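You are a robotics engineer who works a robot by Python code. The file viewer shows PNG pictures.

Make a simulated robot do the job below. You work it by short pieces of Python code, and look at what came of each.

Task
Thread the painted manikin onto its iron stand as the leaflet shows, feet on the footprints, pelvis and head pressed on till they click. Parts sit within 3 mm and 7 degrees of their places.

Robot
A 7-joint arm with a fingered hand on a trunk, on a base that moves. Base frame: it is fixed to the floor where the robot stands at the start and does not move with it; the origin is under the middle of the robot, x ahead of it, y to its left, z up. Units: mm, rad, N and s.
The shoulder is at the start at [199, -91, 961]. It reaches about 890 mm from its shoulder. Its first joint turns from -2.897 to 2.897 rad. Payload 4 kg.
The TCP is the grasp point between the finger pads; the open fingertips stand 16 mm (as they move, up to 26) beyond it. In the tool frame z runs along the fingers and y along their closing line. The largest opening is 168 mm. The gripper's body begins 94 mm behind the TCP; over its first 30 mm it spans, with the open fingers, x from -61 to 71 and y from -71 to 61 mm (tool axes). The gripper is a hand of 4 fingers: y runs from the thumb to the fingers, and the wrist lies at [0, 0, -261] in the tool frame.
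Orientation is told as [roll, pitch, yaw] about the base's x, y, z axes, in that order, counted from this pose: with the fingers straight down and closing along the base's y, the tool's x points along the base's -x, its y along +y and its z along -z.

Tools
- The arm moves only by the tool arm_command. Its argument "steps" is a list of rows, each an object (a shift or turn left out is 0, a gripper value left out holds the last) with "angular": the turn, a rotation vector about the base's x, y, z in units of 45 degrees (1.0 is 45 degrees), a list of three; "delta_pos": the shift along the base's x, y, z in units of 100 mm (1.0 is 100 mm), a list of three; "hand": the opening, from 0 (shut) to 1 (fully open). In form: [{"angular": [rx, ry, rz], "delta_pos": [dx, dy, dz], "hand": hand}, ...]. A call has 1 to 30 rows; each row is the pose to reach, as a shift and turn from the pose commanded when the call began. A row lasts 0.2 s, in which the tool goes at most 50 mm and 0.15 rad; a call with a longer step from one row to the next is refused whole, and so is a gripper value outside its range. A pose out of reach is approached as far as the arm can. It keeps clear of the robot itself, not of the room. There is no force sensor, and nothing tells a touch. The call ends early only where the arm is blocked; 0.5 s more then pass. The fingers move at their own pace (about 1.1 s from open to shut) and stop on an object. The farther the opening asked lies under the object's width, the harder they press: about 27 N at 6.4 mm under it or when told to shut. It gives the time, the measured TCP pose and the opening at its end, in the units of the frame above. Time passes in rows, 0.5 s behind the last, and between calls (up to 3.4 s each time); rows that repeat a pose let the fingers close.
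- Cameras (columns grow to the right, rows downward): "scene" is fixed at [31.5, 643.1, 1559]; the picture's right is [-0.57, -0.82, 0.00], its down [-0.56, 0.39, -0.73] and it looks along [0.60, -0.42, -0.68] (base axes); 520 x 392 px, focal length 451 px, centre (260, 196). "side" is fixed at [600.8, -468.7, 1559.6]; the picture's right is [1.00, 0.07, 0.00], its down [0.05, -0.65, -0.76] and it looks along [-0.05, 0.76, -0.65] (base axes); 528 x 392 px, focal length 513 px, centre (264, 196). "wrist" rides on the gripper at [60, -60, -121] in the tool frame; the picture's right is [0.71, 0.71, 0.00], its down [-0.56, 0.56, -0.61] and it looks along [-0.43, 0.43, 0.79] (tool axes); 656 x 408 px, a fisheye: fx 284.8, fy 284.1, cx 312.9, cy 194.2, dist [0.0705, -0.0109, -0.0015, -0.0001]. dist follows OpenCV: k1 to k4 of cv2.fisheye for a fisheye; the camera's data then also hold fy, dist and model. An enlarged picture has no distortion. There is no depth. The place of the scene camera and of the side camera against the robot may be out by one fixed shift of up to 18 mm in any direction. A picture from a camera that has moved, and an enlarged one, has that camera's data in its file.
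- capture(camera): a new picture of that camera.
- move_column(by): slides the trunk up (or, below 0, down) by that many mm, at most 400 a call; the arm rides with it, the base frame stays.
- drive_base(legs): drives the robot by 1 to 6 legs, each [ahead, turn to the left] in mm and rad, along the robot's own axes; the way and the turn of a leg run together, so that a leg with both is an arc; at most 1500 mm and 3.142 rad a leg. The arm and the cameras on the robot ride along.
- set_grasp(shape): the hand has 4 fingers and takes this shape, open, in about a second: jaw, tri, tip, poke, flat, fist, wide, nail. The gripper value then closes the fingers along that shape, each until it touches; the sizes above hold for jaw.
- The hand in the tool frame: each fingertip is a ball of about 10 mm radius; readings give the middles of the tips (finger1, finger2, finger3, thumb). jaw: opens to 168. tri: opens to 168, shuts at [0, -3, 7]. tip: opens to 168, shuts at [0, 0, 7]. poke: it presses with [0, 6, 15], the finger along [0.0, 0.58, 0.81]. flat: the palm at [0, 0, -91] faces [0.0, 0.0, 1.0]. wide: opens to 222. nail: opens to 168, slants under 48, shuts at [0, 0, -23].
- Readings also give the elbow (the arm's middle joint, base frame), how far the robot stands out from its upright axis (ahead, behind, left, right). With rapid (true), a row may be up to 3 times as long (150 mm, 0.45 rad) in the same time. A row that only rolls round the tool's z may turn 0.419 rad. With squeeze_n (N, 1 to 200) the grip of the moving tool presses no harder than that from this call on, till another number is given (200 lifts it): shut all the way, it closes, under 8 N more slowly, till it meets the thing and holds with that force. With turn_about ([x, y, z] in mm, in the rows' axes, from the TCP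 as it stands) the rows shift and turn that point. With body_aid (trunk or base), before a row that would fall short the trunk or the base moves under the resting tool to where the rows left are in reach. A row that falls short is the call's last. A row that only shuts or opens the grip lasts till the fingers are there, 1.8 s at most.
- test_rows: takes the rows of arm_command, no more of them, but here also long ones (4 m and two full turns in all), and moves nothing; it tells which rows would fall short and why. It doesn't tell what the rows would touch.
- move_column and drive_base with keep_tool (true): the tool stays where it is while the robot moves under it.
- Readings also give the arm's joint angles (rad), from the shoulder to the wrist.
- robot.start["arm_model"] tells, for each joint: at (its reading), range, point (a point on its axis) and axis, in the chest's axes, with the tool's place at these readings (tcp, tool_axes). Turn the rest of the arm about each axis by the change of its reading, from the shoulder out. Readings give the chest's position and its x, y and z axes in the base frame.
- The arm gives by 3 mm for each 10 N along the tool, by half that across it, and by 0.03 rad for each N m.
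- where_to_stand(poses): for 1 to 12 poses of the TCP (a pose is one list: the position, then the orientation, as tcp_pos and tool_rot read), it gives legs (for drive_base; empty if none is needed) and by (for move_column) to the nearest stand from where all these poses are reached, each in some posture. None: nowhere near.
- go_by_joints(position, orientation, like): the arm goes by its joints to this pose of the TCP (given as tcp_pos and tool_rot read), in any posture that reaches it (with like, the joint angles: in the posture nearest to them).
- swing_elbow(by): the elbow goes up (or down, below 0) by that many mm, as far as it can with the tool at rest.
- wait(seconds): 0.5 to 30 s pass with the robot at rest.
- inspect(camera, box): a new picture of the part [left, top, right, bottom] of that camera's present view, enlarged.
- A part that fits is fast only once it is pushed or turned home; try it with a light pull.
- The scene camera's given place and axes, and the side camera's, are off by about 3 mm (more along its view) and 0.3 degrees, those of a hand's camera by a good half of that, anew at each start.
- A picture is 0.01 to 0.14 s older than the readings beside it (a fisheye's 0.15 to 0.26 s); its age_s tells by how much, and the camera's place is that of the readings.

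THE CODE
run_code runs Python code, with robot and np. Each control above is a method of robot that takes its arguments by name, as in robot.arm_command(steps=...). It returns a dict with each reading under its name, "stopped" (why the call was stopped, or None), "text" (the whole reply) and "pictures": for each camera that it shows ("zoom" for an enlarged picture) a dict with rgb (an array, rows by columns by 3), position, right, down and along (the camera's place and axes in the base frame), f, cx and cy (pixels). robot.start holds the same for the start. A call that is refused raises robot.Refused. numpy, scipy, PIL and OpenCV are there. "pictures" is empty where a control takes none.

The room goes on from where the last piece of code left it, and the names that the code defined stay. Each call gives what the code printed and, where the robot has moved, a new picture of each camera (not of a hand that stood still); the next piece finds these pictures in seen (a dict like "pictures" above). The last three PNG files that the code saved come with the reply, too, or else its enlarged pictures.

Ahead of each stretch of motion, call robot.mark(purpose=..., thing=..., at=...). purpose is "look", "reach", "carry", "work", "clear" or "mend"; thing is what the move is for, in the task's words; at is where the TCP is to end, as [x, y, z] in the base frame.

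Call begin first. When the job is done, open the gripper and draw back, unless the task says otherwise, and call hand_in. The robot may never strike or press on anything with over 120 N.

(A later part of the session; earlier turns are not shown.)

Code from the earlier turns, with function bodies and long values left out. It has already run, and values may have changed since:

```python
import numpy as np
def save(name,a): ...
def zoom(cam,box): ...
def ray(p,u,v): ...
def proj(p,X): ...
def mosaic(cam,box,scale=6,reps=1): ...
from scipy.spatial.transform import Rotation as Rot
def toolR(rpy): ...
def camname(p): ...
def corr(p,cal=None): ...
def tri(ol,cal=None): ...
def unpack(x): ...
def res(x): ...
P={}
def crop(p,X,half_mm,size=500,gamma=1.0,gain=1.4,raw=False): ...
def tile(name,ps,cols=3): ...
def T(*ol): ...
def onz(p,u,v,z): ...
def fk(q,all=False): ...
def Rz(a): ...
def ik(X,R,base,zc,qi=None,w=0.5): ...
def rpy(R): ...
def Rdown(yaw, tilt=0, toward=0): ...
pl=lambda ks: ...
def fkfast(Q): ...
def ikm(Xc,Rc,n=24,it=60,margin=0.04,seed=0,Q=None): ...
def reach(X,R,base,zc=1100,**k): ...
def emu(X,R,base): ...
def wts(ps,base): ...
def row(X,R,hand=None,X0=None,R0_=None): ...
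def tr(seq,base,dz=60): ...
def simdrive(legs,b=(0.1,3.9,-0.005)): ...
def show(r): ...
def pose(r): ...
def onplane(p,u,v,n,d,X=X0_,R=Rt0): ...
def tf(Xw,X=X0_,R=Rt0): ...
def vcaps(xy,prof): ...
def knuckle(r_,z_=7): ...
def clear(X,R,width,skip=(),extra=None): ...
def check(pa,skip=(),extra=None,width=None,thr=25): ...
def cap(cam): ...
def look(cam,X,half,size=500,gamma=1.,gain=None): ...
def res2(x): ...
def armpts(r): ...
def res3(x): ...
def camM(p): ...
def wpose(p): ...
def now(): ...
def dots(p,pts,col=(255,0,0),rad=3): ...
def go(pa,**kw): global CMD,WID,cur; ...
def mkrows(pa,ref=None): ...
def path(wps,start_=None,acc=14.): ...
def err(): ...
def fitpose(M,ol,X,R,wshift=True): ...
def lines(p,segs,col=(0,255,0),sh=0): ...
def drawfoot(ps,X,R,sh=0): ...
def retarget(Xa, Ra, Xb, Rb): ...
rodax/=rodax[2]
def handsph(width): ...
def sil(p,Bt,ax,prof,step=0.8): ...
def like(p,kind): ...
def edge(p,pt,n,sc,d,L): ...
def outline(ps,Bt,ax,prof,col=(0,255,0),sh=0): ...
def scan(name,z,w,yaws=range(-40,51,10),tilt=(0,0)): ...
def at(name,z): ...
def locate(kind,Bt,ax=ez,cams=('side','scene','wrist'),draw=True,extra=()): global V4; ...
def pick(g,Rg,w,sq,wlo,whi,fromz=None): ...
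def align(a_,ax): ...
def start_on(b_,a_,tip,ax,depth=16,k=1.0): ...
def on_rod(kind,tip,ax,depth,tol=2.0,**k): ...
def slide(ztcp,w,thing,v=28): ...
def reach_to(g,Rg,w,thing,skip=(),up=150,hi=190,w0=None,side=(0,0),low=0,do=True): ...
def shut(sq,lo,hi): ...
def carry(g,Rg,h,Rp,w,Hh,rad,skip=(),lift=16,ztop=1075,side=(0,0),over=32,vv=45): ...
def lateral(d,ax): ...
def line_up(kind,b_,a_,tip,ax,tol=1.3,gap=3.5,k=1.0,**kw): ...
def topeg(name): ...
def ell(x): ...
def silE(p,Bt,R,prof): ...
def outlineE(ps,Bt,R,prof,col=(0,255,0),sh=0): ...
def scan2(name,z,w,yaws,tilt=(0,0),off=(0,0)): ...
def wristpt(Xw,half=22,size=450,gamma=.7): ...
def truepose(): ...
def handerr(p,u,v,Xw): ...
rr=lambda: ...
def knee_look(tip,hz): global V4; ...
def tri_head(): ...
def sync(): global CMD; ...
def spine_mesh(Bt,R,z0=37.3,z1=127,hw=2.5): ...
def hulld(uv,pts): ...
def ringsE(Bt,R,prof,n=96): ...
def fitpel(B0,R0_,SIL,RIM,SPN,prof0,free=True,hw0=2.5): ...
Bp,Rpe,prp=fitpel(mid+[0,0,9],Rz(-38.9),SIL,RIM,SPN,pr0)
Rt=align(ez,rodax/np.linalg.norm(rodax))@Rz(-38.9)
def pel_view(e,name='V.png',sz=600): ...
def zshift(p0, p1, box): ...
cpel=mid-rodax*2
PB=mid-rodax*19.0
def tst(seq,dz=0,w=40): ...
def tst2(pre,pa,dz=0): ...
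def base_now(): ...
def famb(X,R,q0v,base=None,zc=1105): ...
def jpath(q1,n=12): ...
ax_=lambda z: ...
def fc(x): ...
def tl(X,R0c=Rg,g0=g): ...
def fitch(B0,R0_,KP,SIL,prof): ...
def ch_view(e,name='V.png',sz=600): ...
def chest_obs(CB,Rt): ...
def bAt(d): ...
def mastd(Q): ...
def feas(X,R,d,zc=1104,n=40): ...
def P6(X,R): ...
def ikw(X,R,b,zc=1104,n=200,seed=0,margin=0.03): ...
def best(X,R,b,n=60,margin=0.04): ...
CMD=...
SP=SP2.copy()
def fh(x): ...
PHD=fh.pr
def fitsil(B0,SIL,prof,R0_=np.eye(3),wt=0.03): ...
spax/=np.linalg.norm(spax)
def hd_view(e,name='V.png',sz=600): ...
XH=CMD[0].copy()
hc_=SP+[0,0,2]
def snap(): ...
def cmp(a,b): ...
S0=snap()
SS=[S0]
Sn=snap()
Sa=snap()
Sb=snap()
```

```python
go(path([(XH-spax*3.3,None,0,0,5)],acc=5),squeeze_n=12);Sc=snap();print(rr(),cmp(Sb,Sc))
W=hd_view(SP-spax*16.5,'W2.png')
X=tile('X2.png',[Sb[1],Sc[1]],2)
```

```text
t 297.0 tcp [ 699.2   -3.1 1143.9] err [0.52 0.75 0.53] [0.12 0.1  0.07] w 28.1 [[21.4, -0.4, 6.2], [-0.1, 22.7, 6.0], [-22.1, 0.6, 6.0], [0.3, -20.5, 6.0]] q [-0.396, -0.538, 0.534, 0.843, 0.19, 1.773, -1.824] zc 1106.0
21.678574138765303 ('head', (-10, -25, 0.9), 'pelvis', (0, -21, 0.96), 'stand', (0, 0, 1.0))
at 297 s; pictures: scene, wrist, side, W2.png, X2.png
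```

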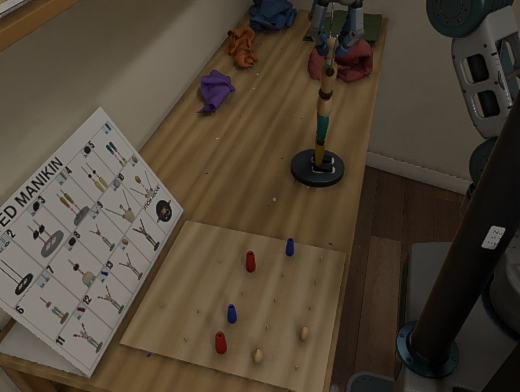

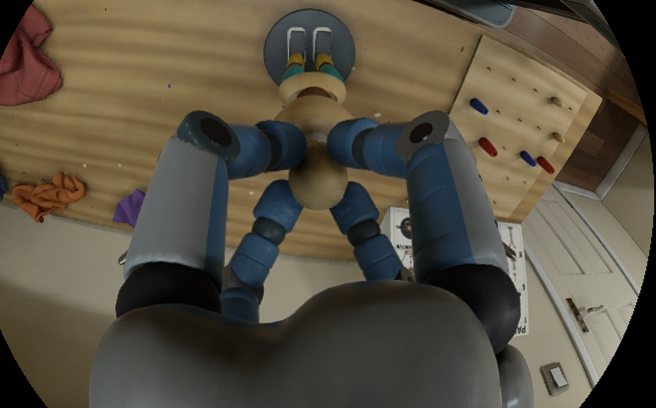

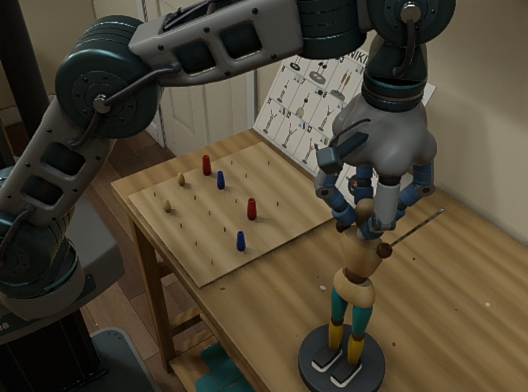

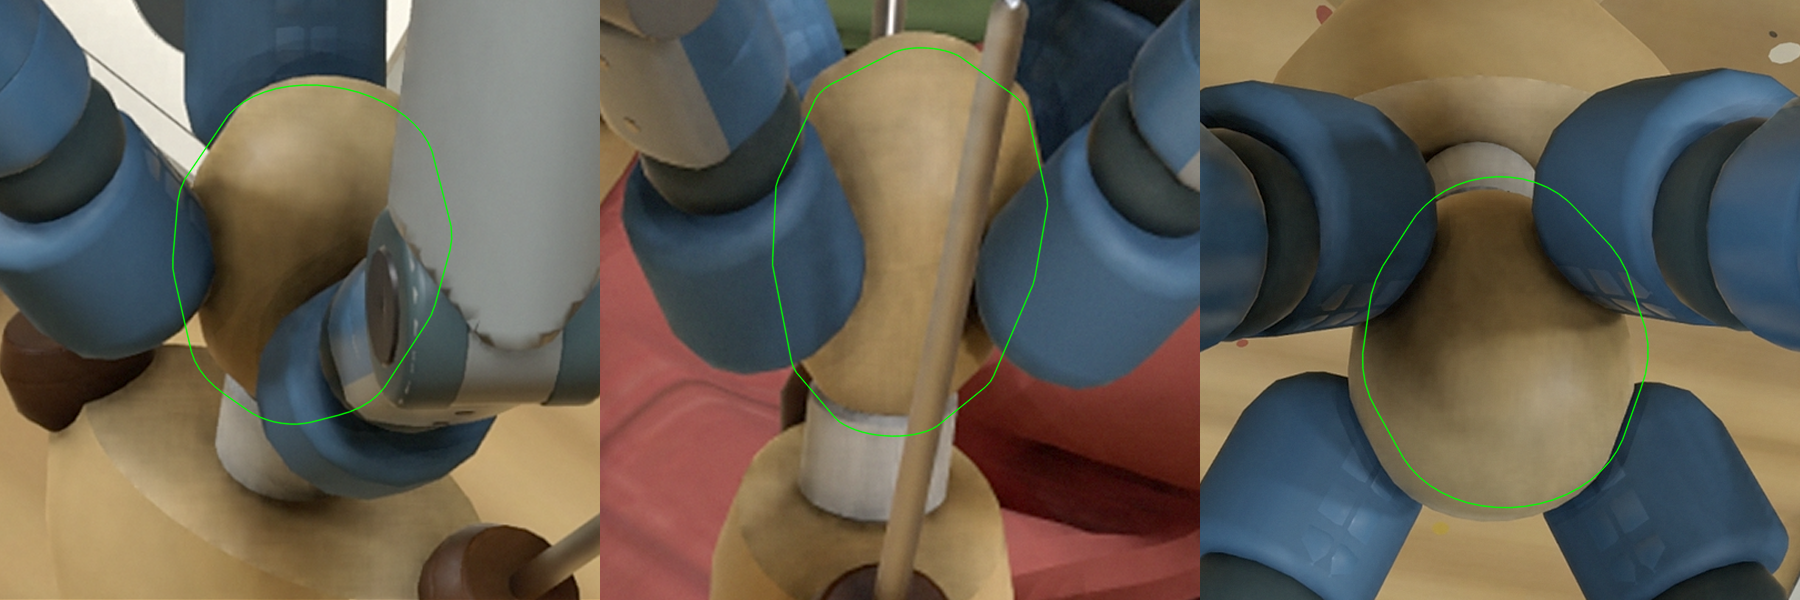

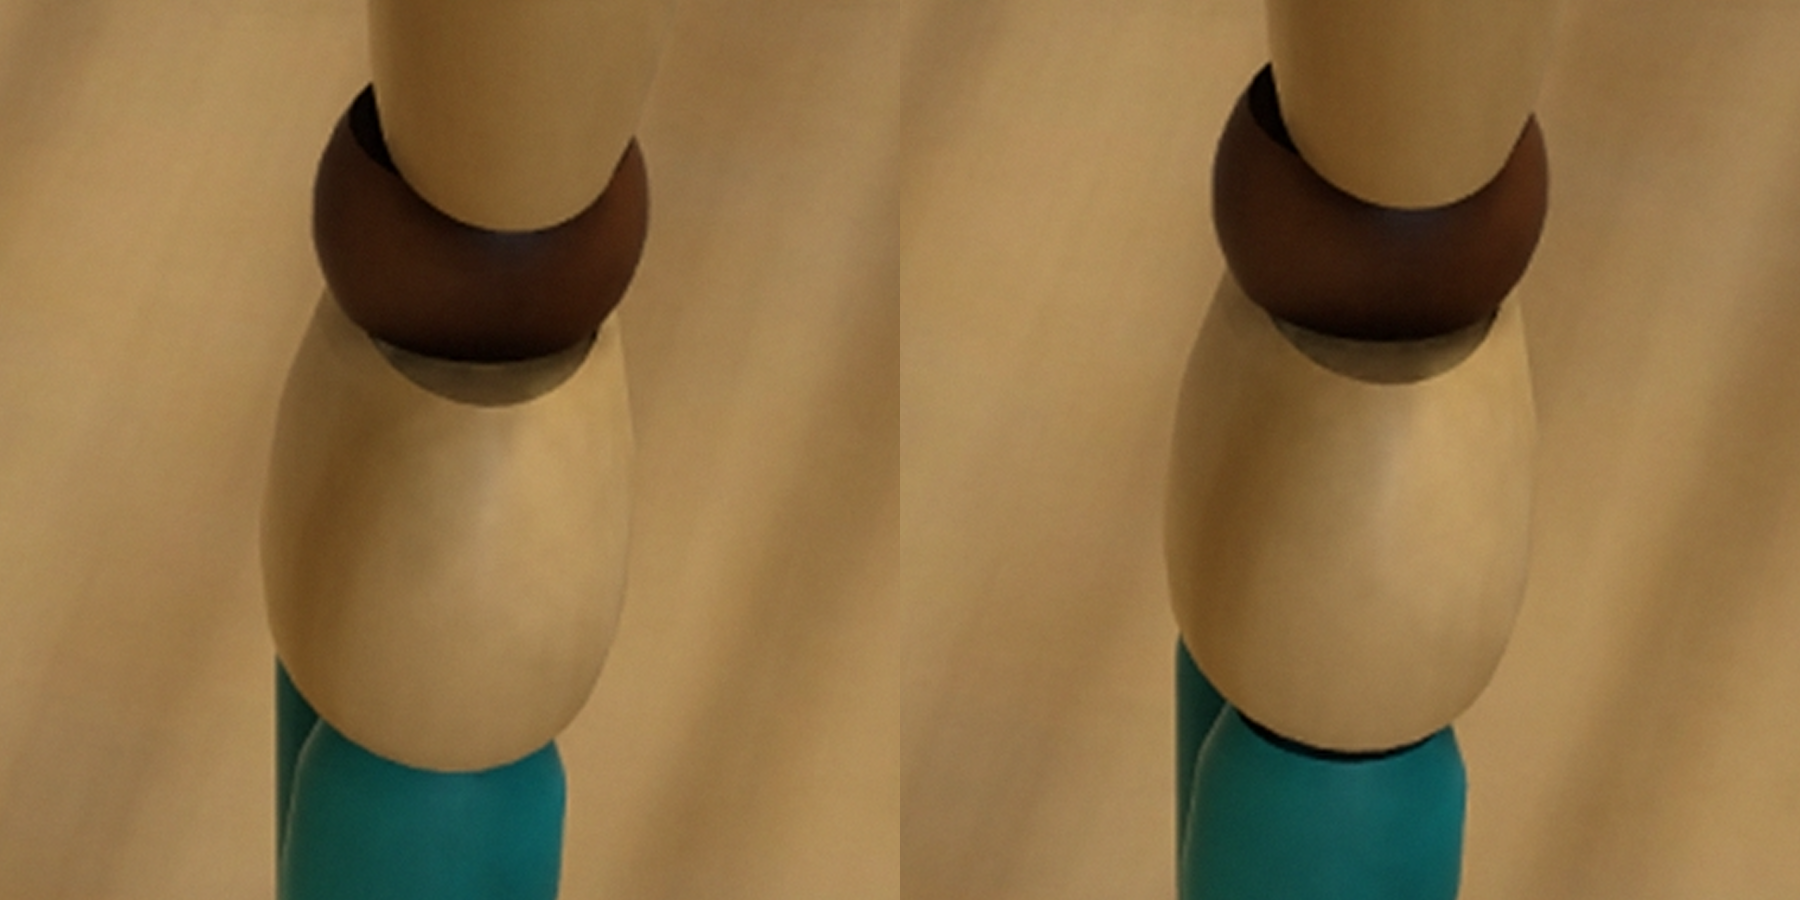

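```python
robot.mark(purpose='mend',thing='pelvis',at=[float(v) for v in XH-spax*7])
XU=XH-spax*3.3
go(path([(XU+rodax*11.5,None,0,0,5)],acc=5));Sd=snap()
print(rr(),cmp(Sb,Sd))
X=tile('X2.png',[Sd[1],look('side',cpel+[0,0,5],45,900)],2)
```

```text
t 298.1 tcp [ 699.2   -4.8 1154.1] err [ 0.58 -1.   -0.77] [0.12 0.04 0.07] w 28.1 [[21.4, -0.4, 6.2], [0.6, 24.6, 5.7], [-22.1, 0.6, 6.0], [0.3, -20.5, 6.0]] q [-0.422, -0.494, 0.541, 0.787, 0.154, 1.82, -1.803] zc 1106.1
22.15534806927613 ('head', (20, -26, 0.15), 'pelvis', (-12, -50, 0.56), 'stand', (0, 0, 1.0))
at 298 s; pictures: scene, wrist, side, X2.png
```

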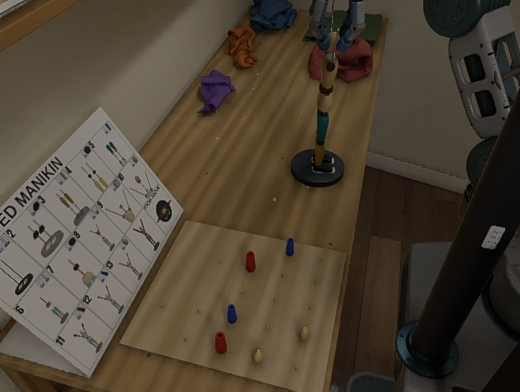

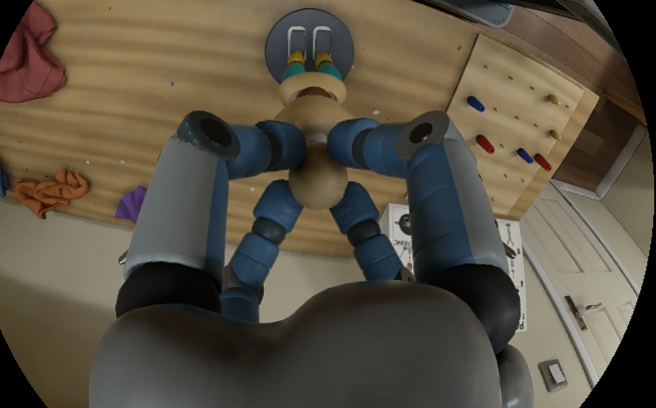

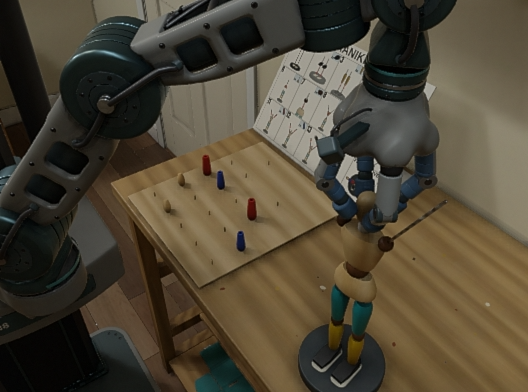

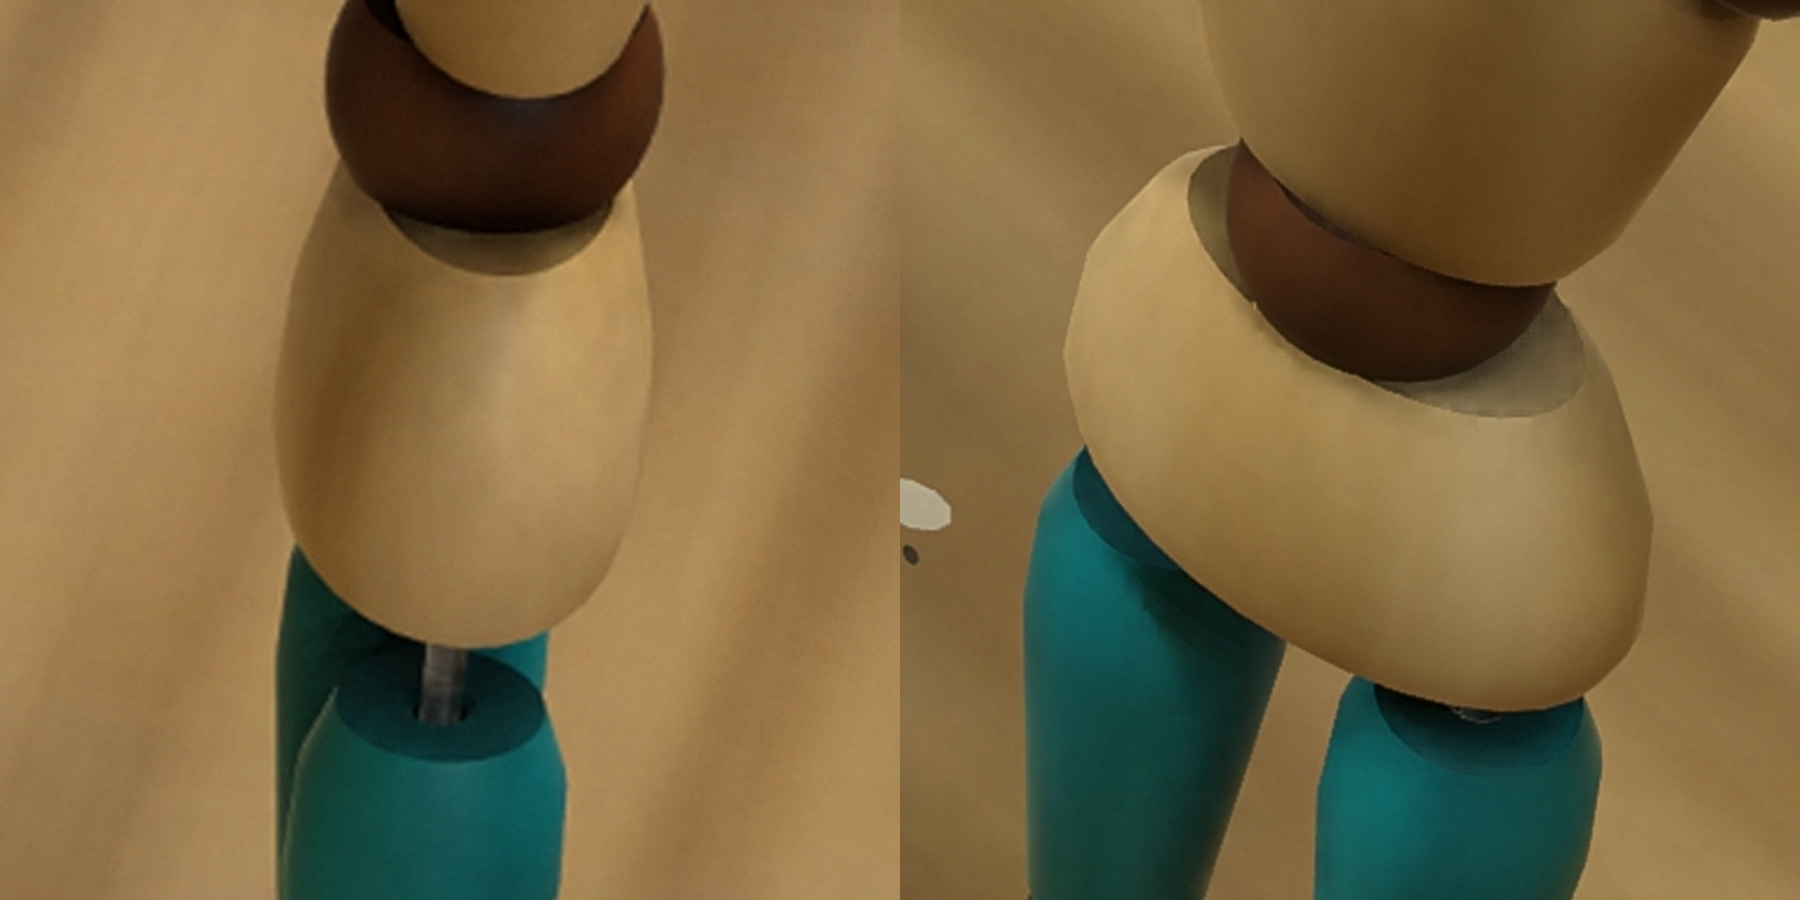

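```python
go(path([(XH-spax*3,None,0,1,5),(XH-spax*8.2,None,0,0,2)],acc=5));Se=snap()
print(rr(),cmp(Sb,Se))
X=tile('X2.png',[Sb[1],Se[1]],2)
```

```text
t 299.4 tcp [ 699.6   -4.5 1140.8] err [ 0.88 -0.69  2.33] [0.12 0.04 0.07] w 28.0 [[21.4, -0.4, 6.2], [0.6, 24.6, 5.7], [-22.1, 0.6, 6.0], [0.3, -20.5, 6.0]] q [-0.389, -0.55, 0.531, 0.855, 0.202, 1.761, -1.831] zc 1106.1
22.15534806927613 ('head', (-14, -3, 0.98), 'pelvis', (0, -2, 1.0), 'stand', (0, 0, 1.0))
at 300 s; pictures: scene, wrist, side, X2.png
```

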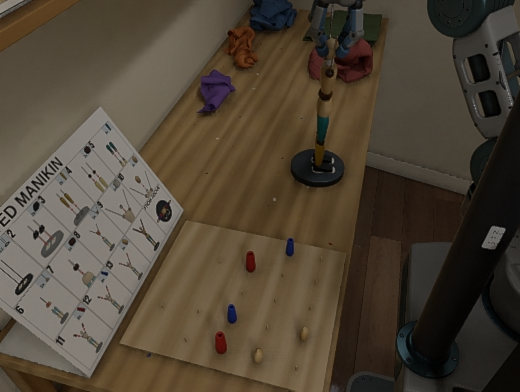

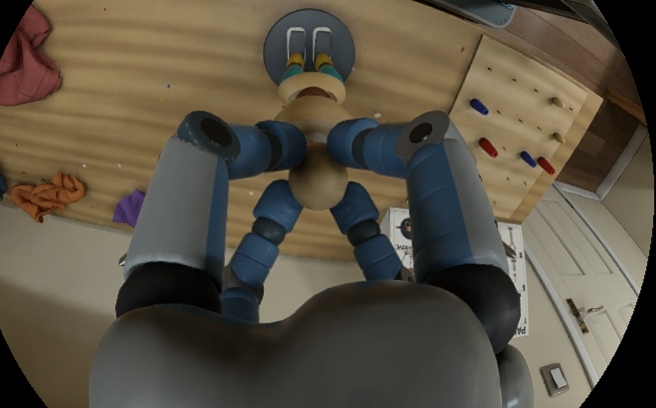

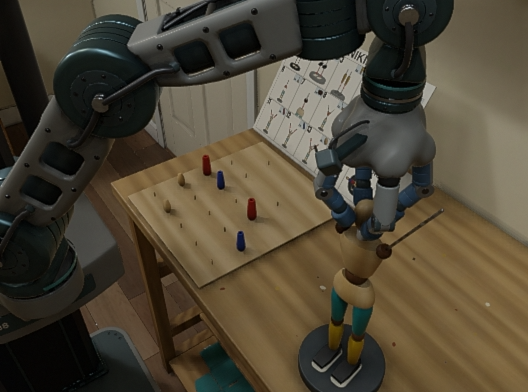

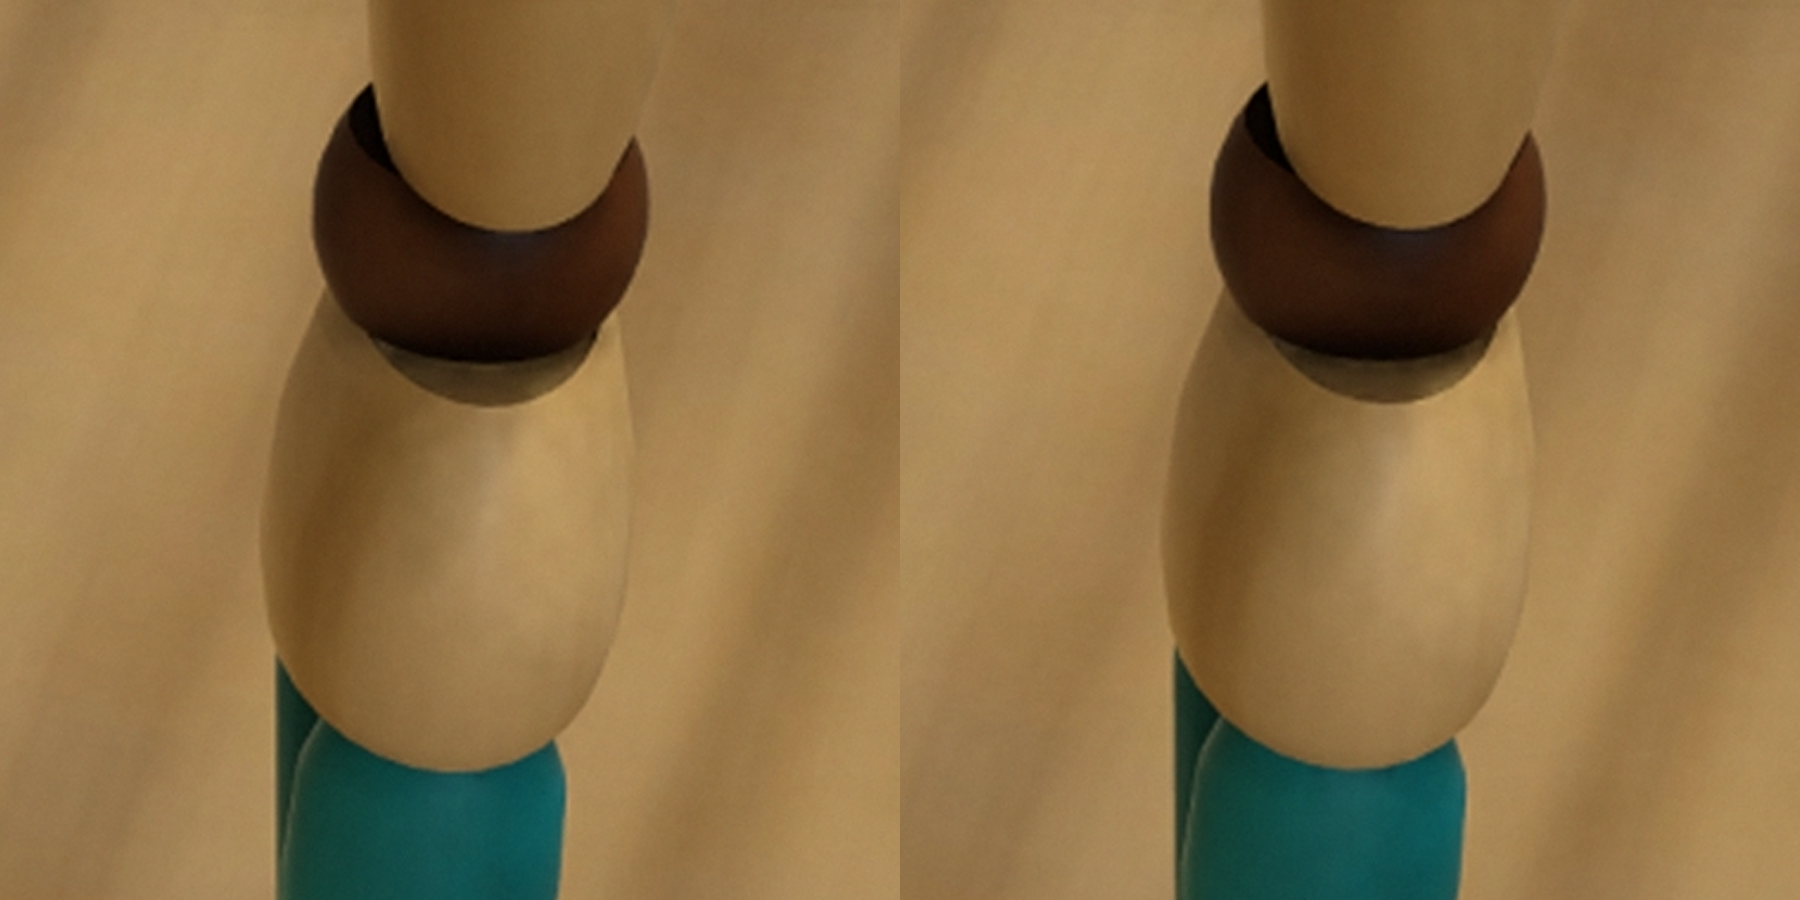

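```python
go(path([(XH-spax*12,None,0,0,2.5)],acc=5));Sf=snap()
print(rr(),cmp(Sb,Sf))
go(path([(XH-spax*3.6,None,0,0,4)],acc=5));Sg=snap()
print(rr(),cmp(Sb,Sg))
X=tile('X2.png',[Sf[1],Sg[1]],2)
```

```text
t 300.2 tcp [ 699.6   -3.6 1140.2] err [0.85 0.18 5.53] [ 0.04 -0.26 -0.1 ] w 28.1 [[21.4, -0.4, 6.2], [0.6, 24.6, 5.7], [-22.1, 0.6, 6.0], [0.3, -20.5, 6.0]] q [-0.382, -0.56, 0.525, 0.867, 0.213, 1.751, -1.838] zc 1105.8
22.15534806927613 ('head', (-10, -2, 0.99), 'pelvis', (0, -2, 1.0), 'stand', (0, 0, 1.0))
t 301.1 tcp [ 697.6   -3.2 1142.7] err [-1.09  0.65 -0.37] [-0.    0.14  0.01] w 28.0 [[21.4, -0.4, 6.2], [0.6, 24.6, 5.7], [-22.1, 0.6, 6.0], [0.3, -20.5, 6.0]] q [-0.394, -0.541, 0.529, 0.85, 0.19, 1.77, -1.82] zc 1104.5
22.15534806927613 ('head', (-9, -24, 0.91), 'pelvis', (0, -21, 0.96), 'stand', (0, 0, 1.0))
at 301 s; pictures: scene, wrist, side, X2.png
```

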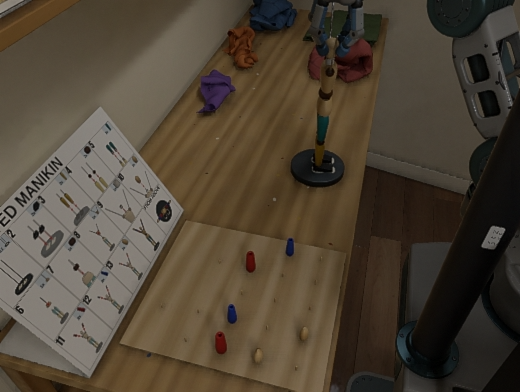

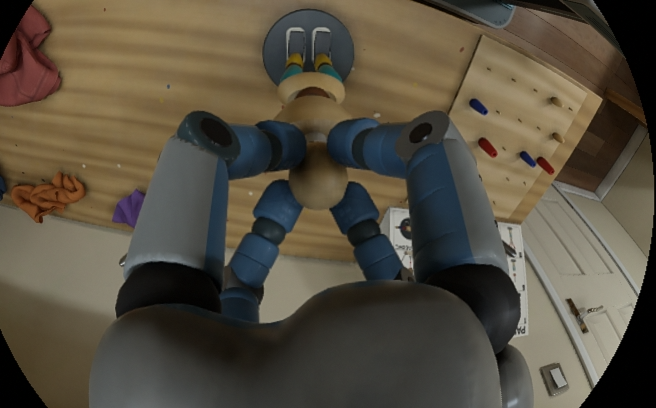

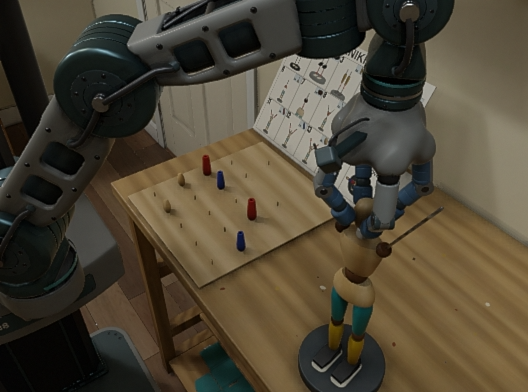

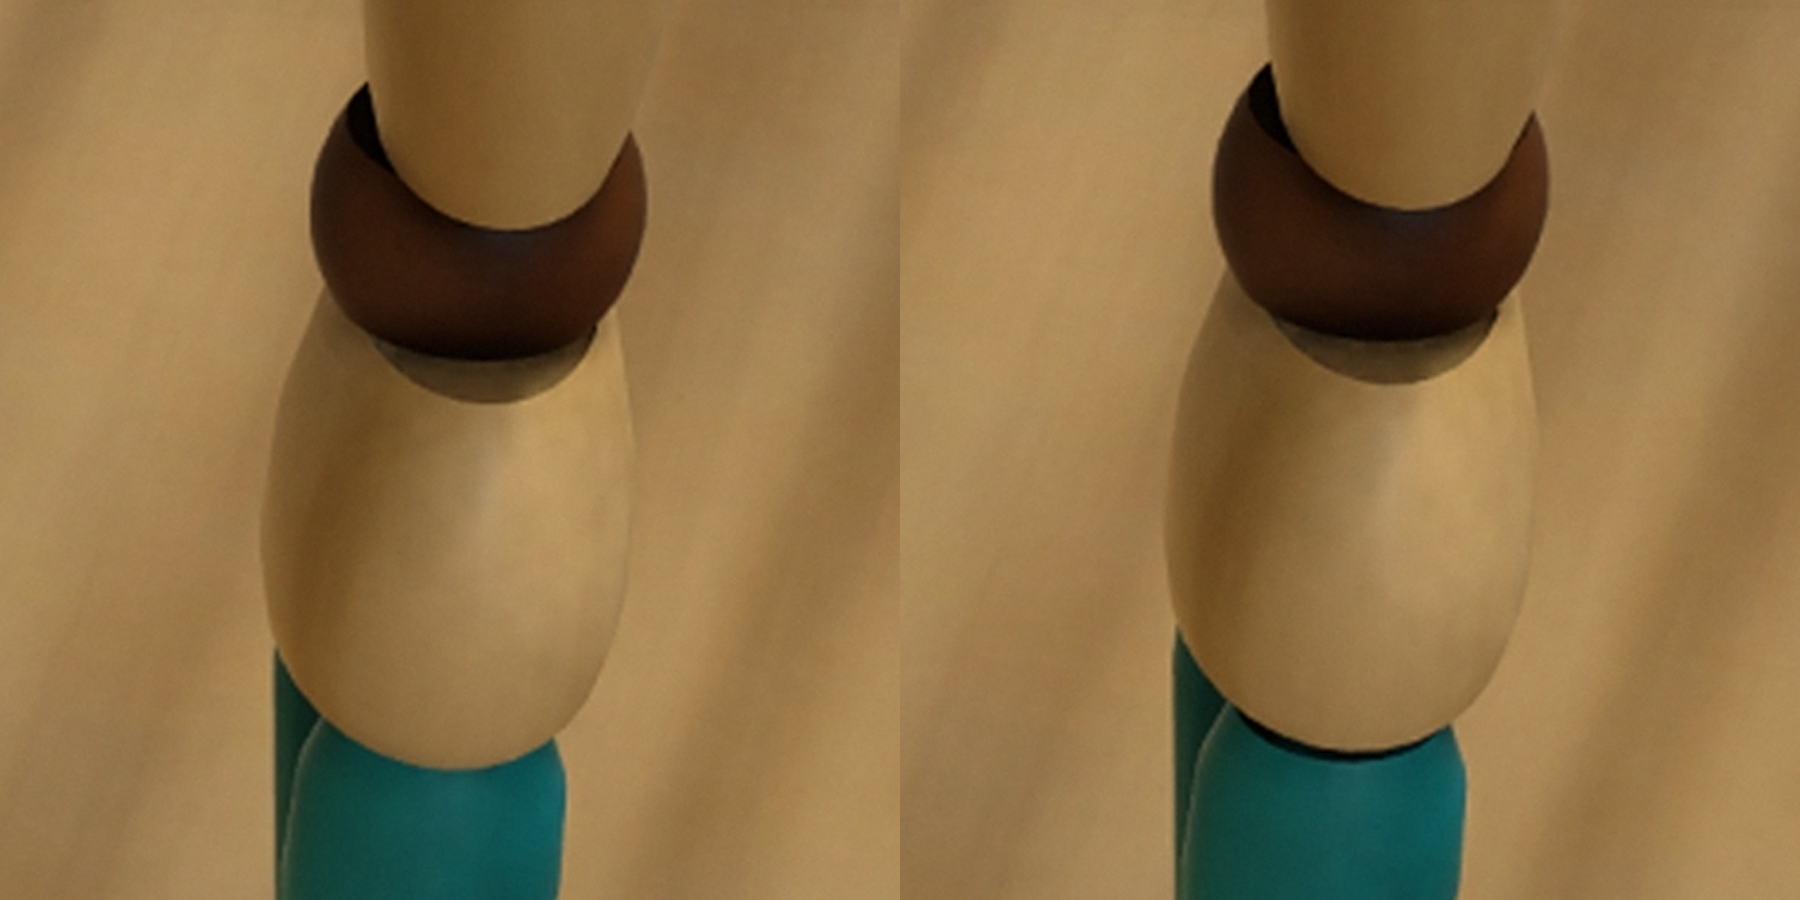

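```python
pa=path([(XH-spax*5.8+rodax*31,None,0,0,7)],acc=4);print(tst2([],pa));go(pa);print(rr())
e=PB+[0,0,30];c=e+[0,0,12]
ps=[look('side',c,42,800),look('scene',c,42,800)]
outlineE(ps,e,Rt,prp);outlineE(ps,e,Rt,prp[-1:],col=(255,0,0))
for p in ps: dots(p,[P['rodLtop'],P['rodRtop']],(255,0,255))
V=tile('V.png',ps,2)
```

```text
0+6 every row is in reach
t 302.7 tcp [ 697.2   -4.1 1171.8] err [-1.33 -0.39 -0.07] [-0.    0.14  0.01] w 28.0 [[21.4, -0.4, 6.2], [0.6, 24.6, 5.7], [-22.1, 0.6, 6.0], [0.3, -20.5, 6.0]] q [-0.468, -0.428, 0.56, 0.693, 0.115, 1.895, -1.784] zc 1104.7
22.15534806927613
at 303 s; pictures: scene, wrist, side, V.png
```

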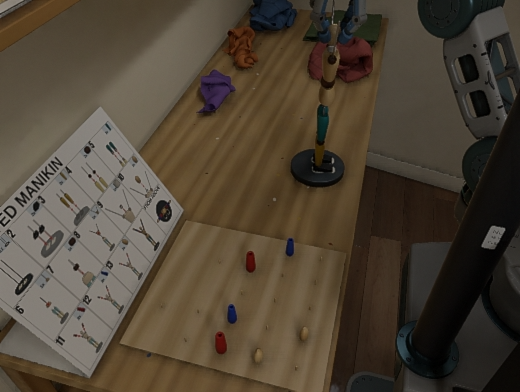

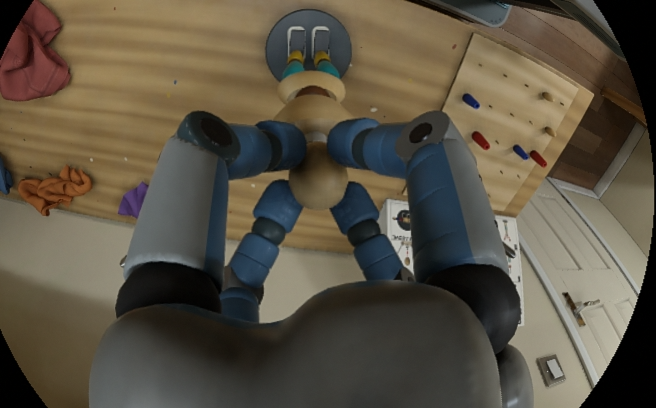

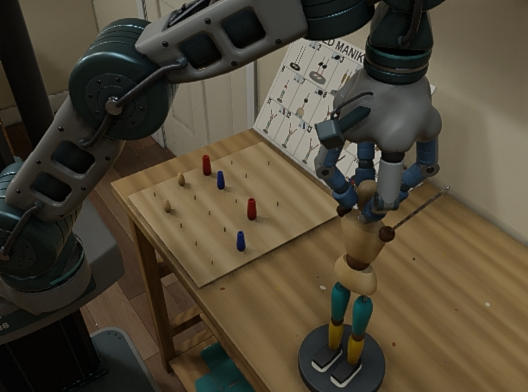

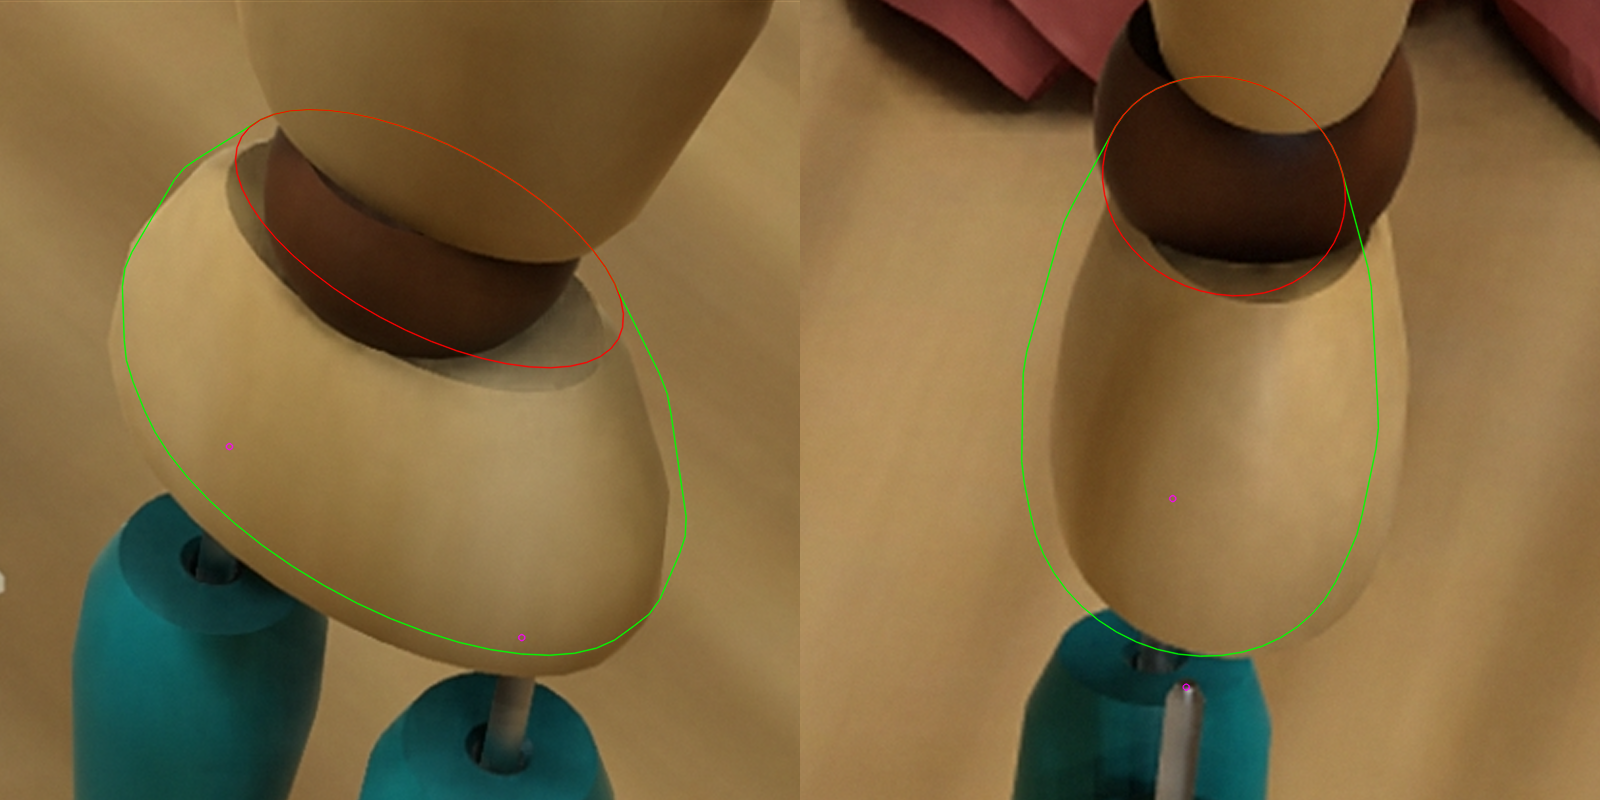

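```python
go(path([(CMD[0]+[1.6,2.7,0]-rodax*7,None,0,0,3)],acc=3),squeeze_n=5);print(rr())
e=PB+rodax*22.7;c=e+[0,0,12]
ps=[look('side',c,42,800),look('scene',c,42,800),look('side',e+[0,0,150],42,800),look('scene',e+[0,0,150],42,800)]
outlineE(ps[:2],e,Rt,prp);outlineE(ps[:2],e,Rt,prp[-1:],col=(255,0,0));outlineE(ps[2:],e+rodax*129.8,np.eye(3),PHD)
for p in ps: dots(p,[P['rodLtop'],P['rodRtop']],(255,0,255))
V=tile('V.png',ps,2)
```

```text
t 303.8 tcp [ 700.3   -2.2 1165.2] err [ 0.13 -1.16  0.33] [0.05 0.15 0.13] w 27.4 [[22.5, 0.5, 5.9], [0.6, 24.6, 5.7], [-22.9, -0.1, 6.0], [0.2, -21.3, 5.9]] q [-0.461, -0.445, 0.56, 0.717, 0.124, 1.871, -1.784] zc 1104.7
22.828507035289242
at 304 s; pictures: scene, wrist, side, V.png
```

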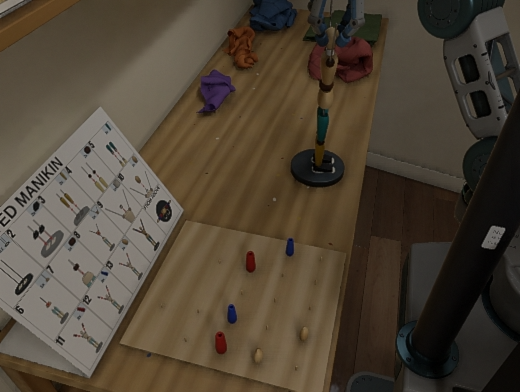

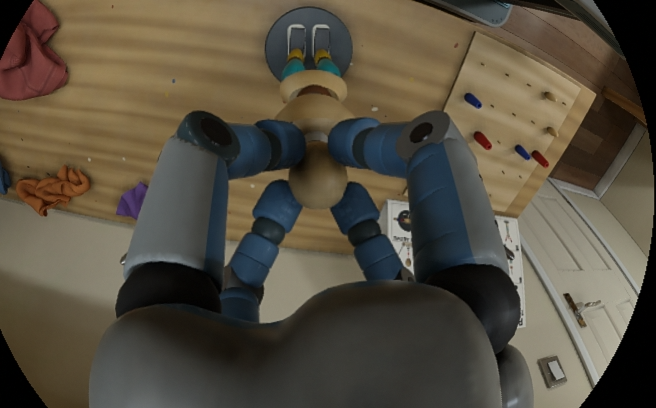

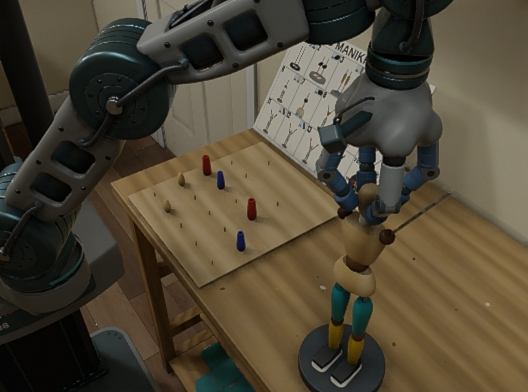

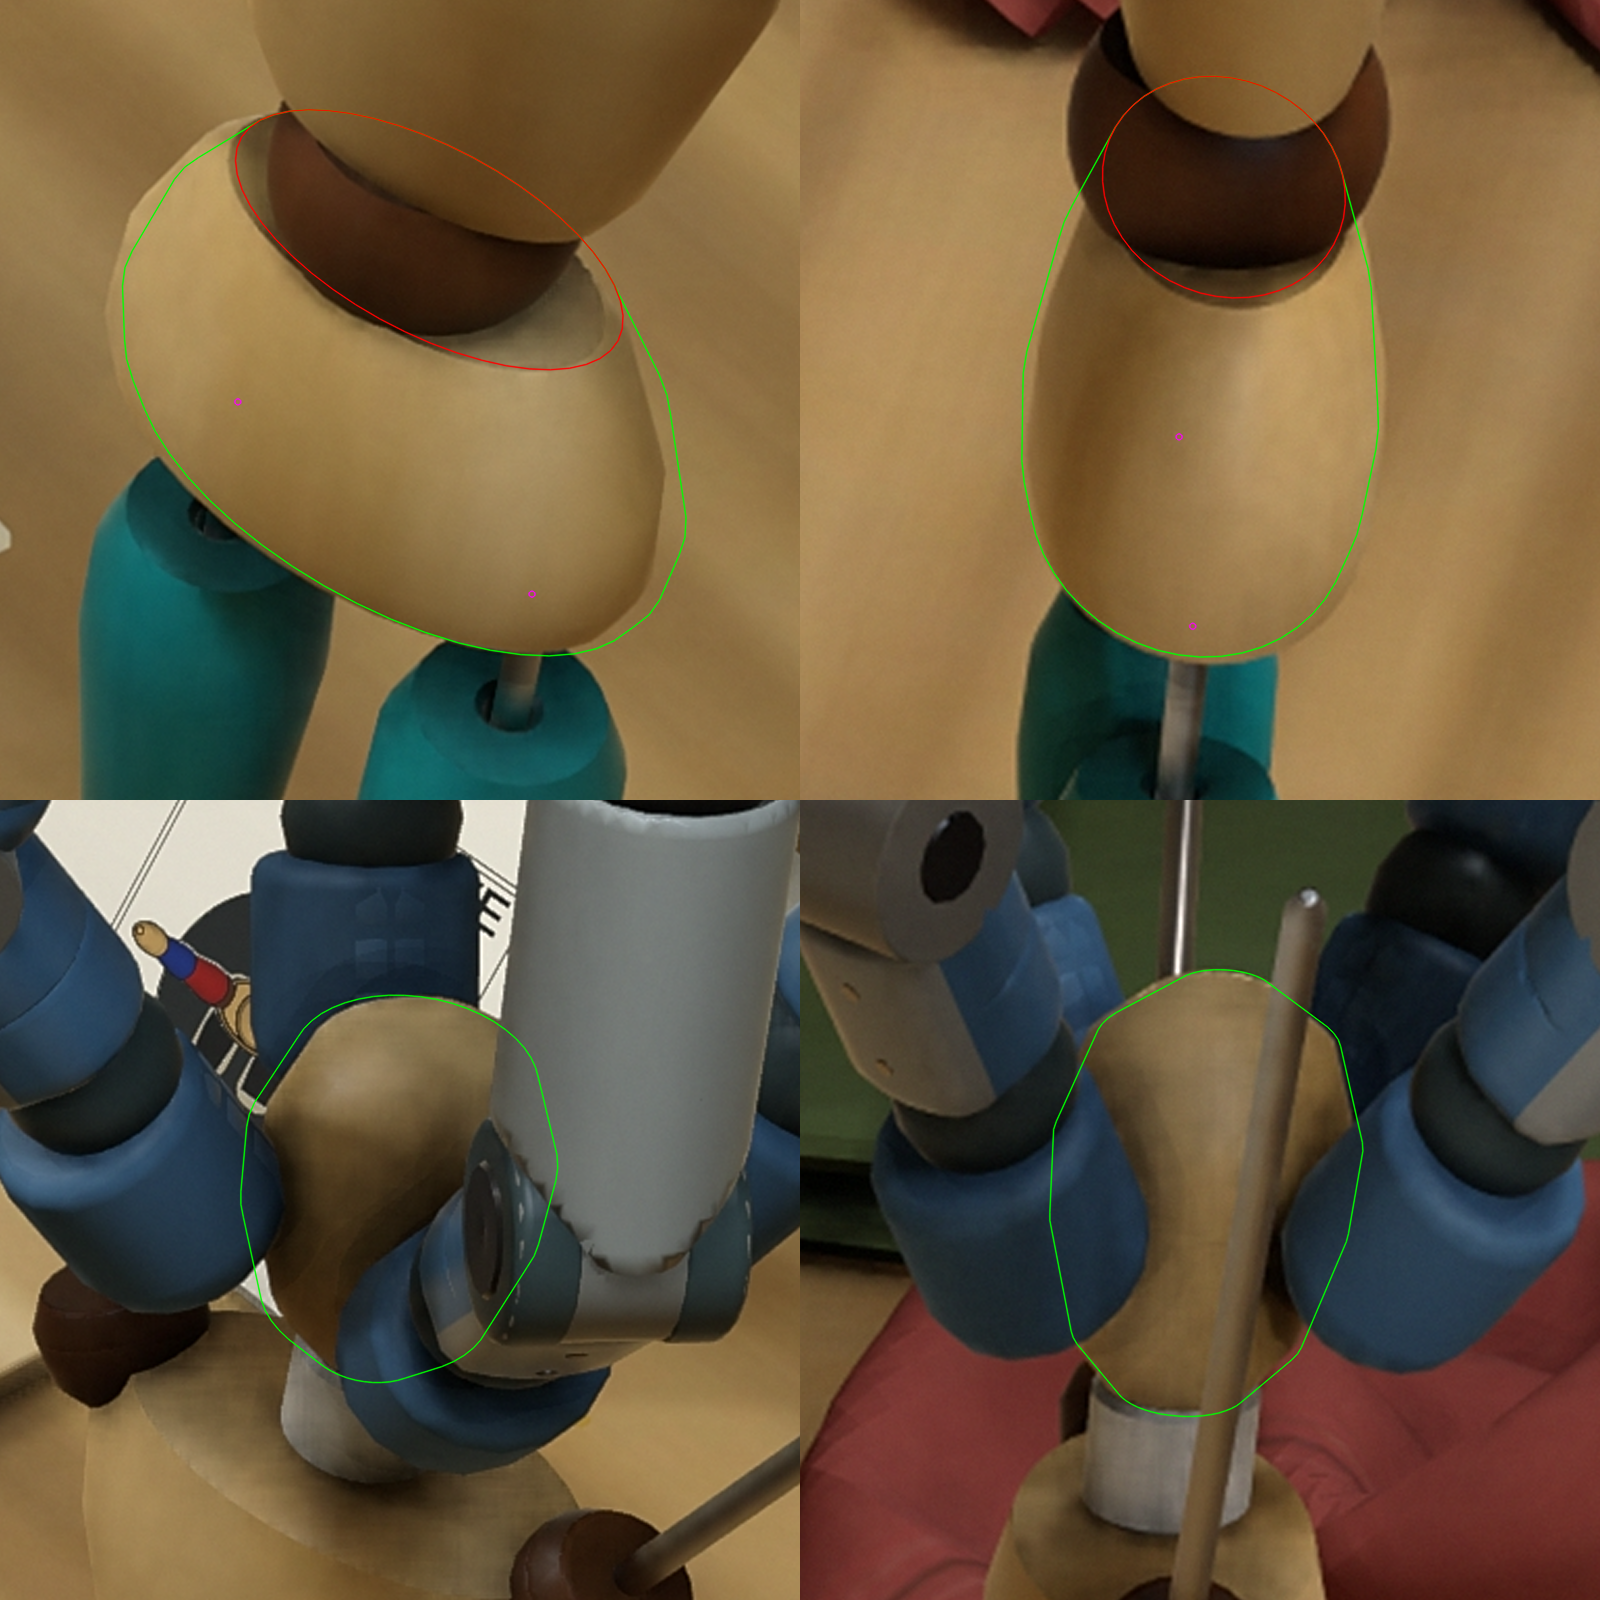

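```python
D=Rot.from_rotvec([-0.0093,-0.02,0]).as_matrix()
go(path([(CMD[0]+[-1.0,0.7,0],D@CMD[1],0,0,2)],acc=2));print(rr())
def body_view(e,name='V.png',sz=800):
    c=e+[0,0,12]
    ps=[look('side',c,42,sz),look('scene',c,42,sz),look('side',e+[0,0,150],42,sz),look('scene',e+[0,0,150],42,sz)]
    outlineE(ps[:2],e,Rt,prp);outlineE(ps[:2],e,Rt,prp[-1:],col=(255,0,0));outlineE(ps[2:],e+rodax*129.8,np.eye(3),PHD)
    return tile(name,ps,2)
V=body_view(e)
```

```text
t 305.0 tcp [ 699.    -1.9 1165.9] err [-0.17 -1.56  1.03] [ 0.22 -0.07  0.01] w 27.9 [[23.1, -0.3, 7.8], [0.0, 25.1, 7.3], [-22.9, -0.1, 6.0], [0.2, -21.3, 5.9]] q [-0.433, -0.49, 0.518, 0.787, 0.119, 1.819, -1.765] zc 1104.7
23.100776313956366
at 305 s; pictures: scene, wrist, side, V.png
```

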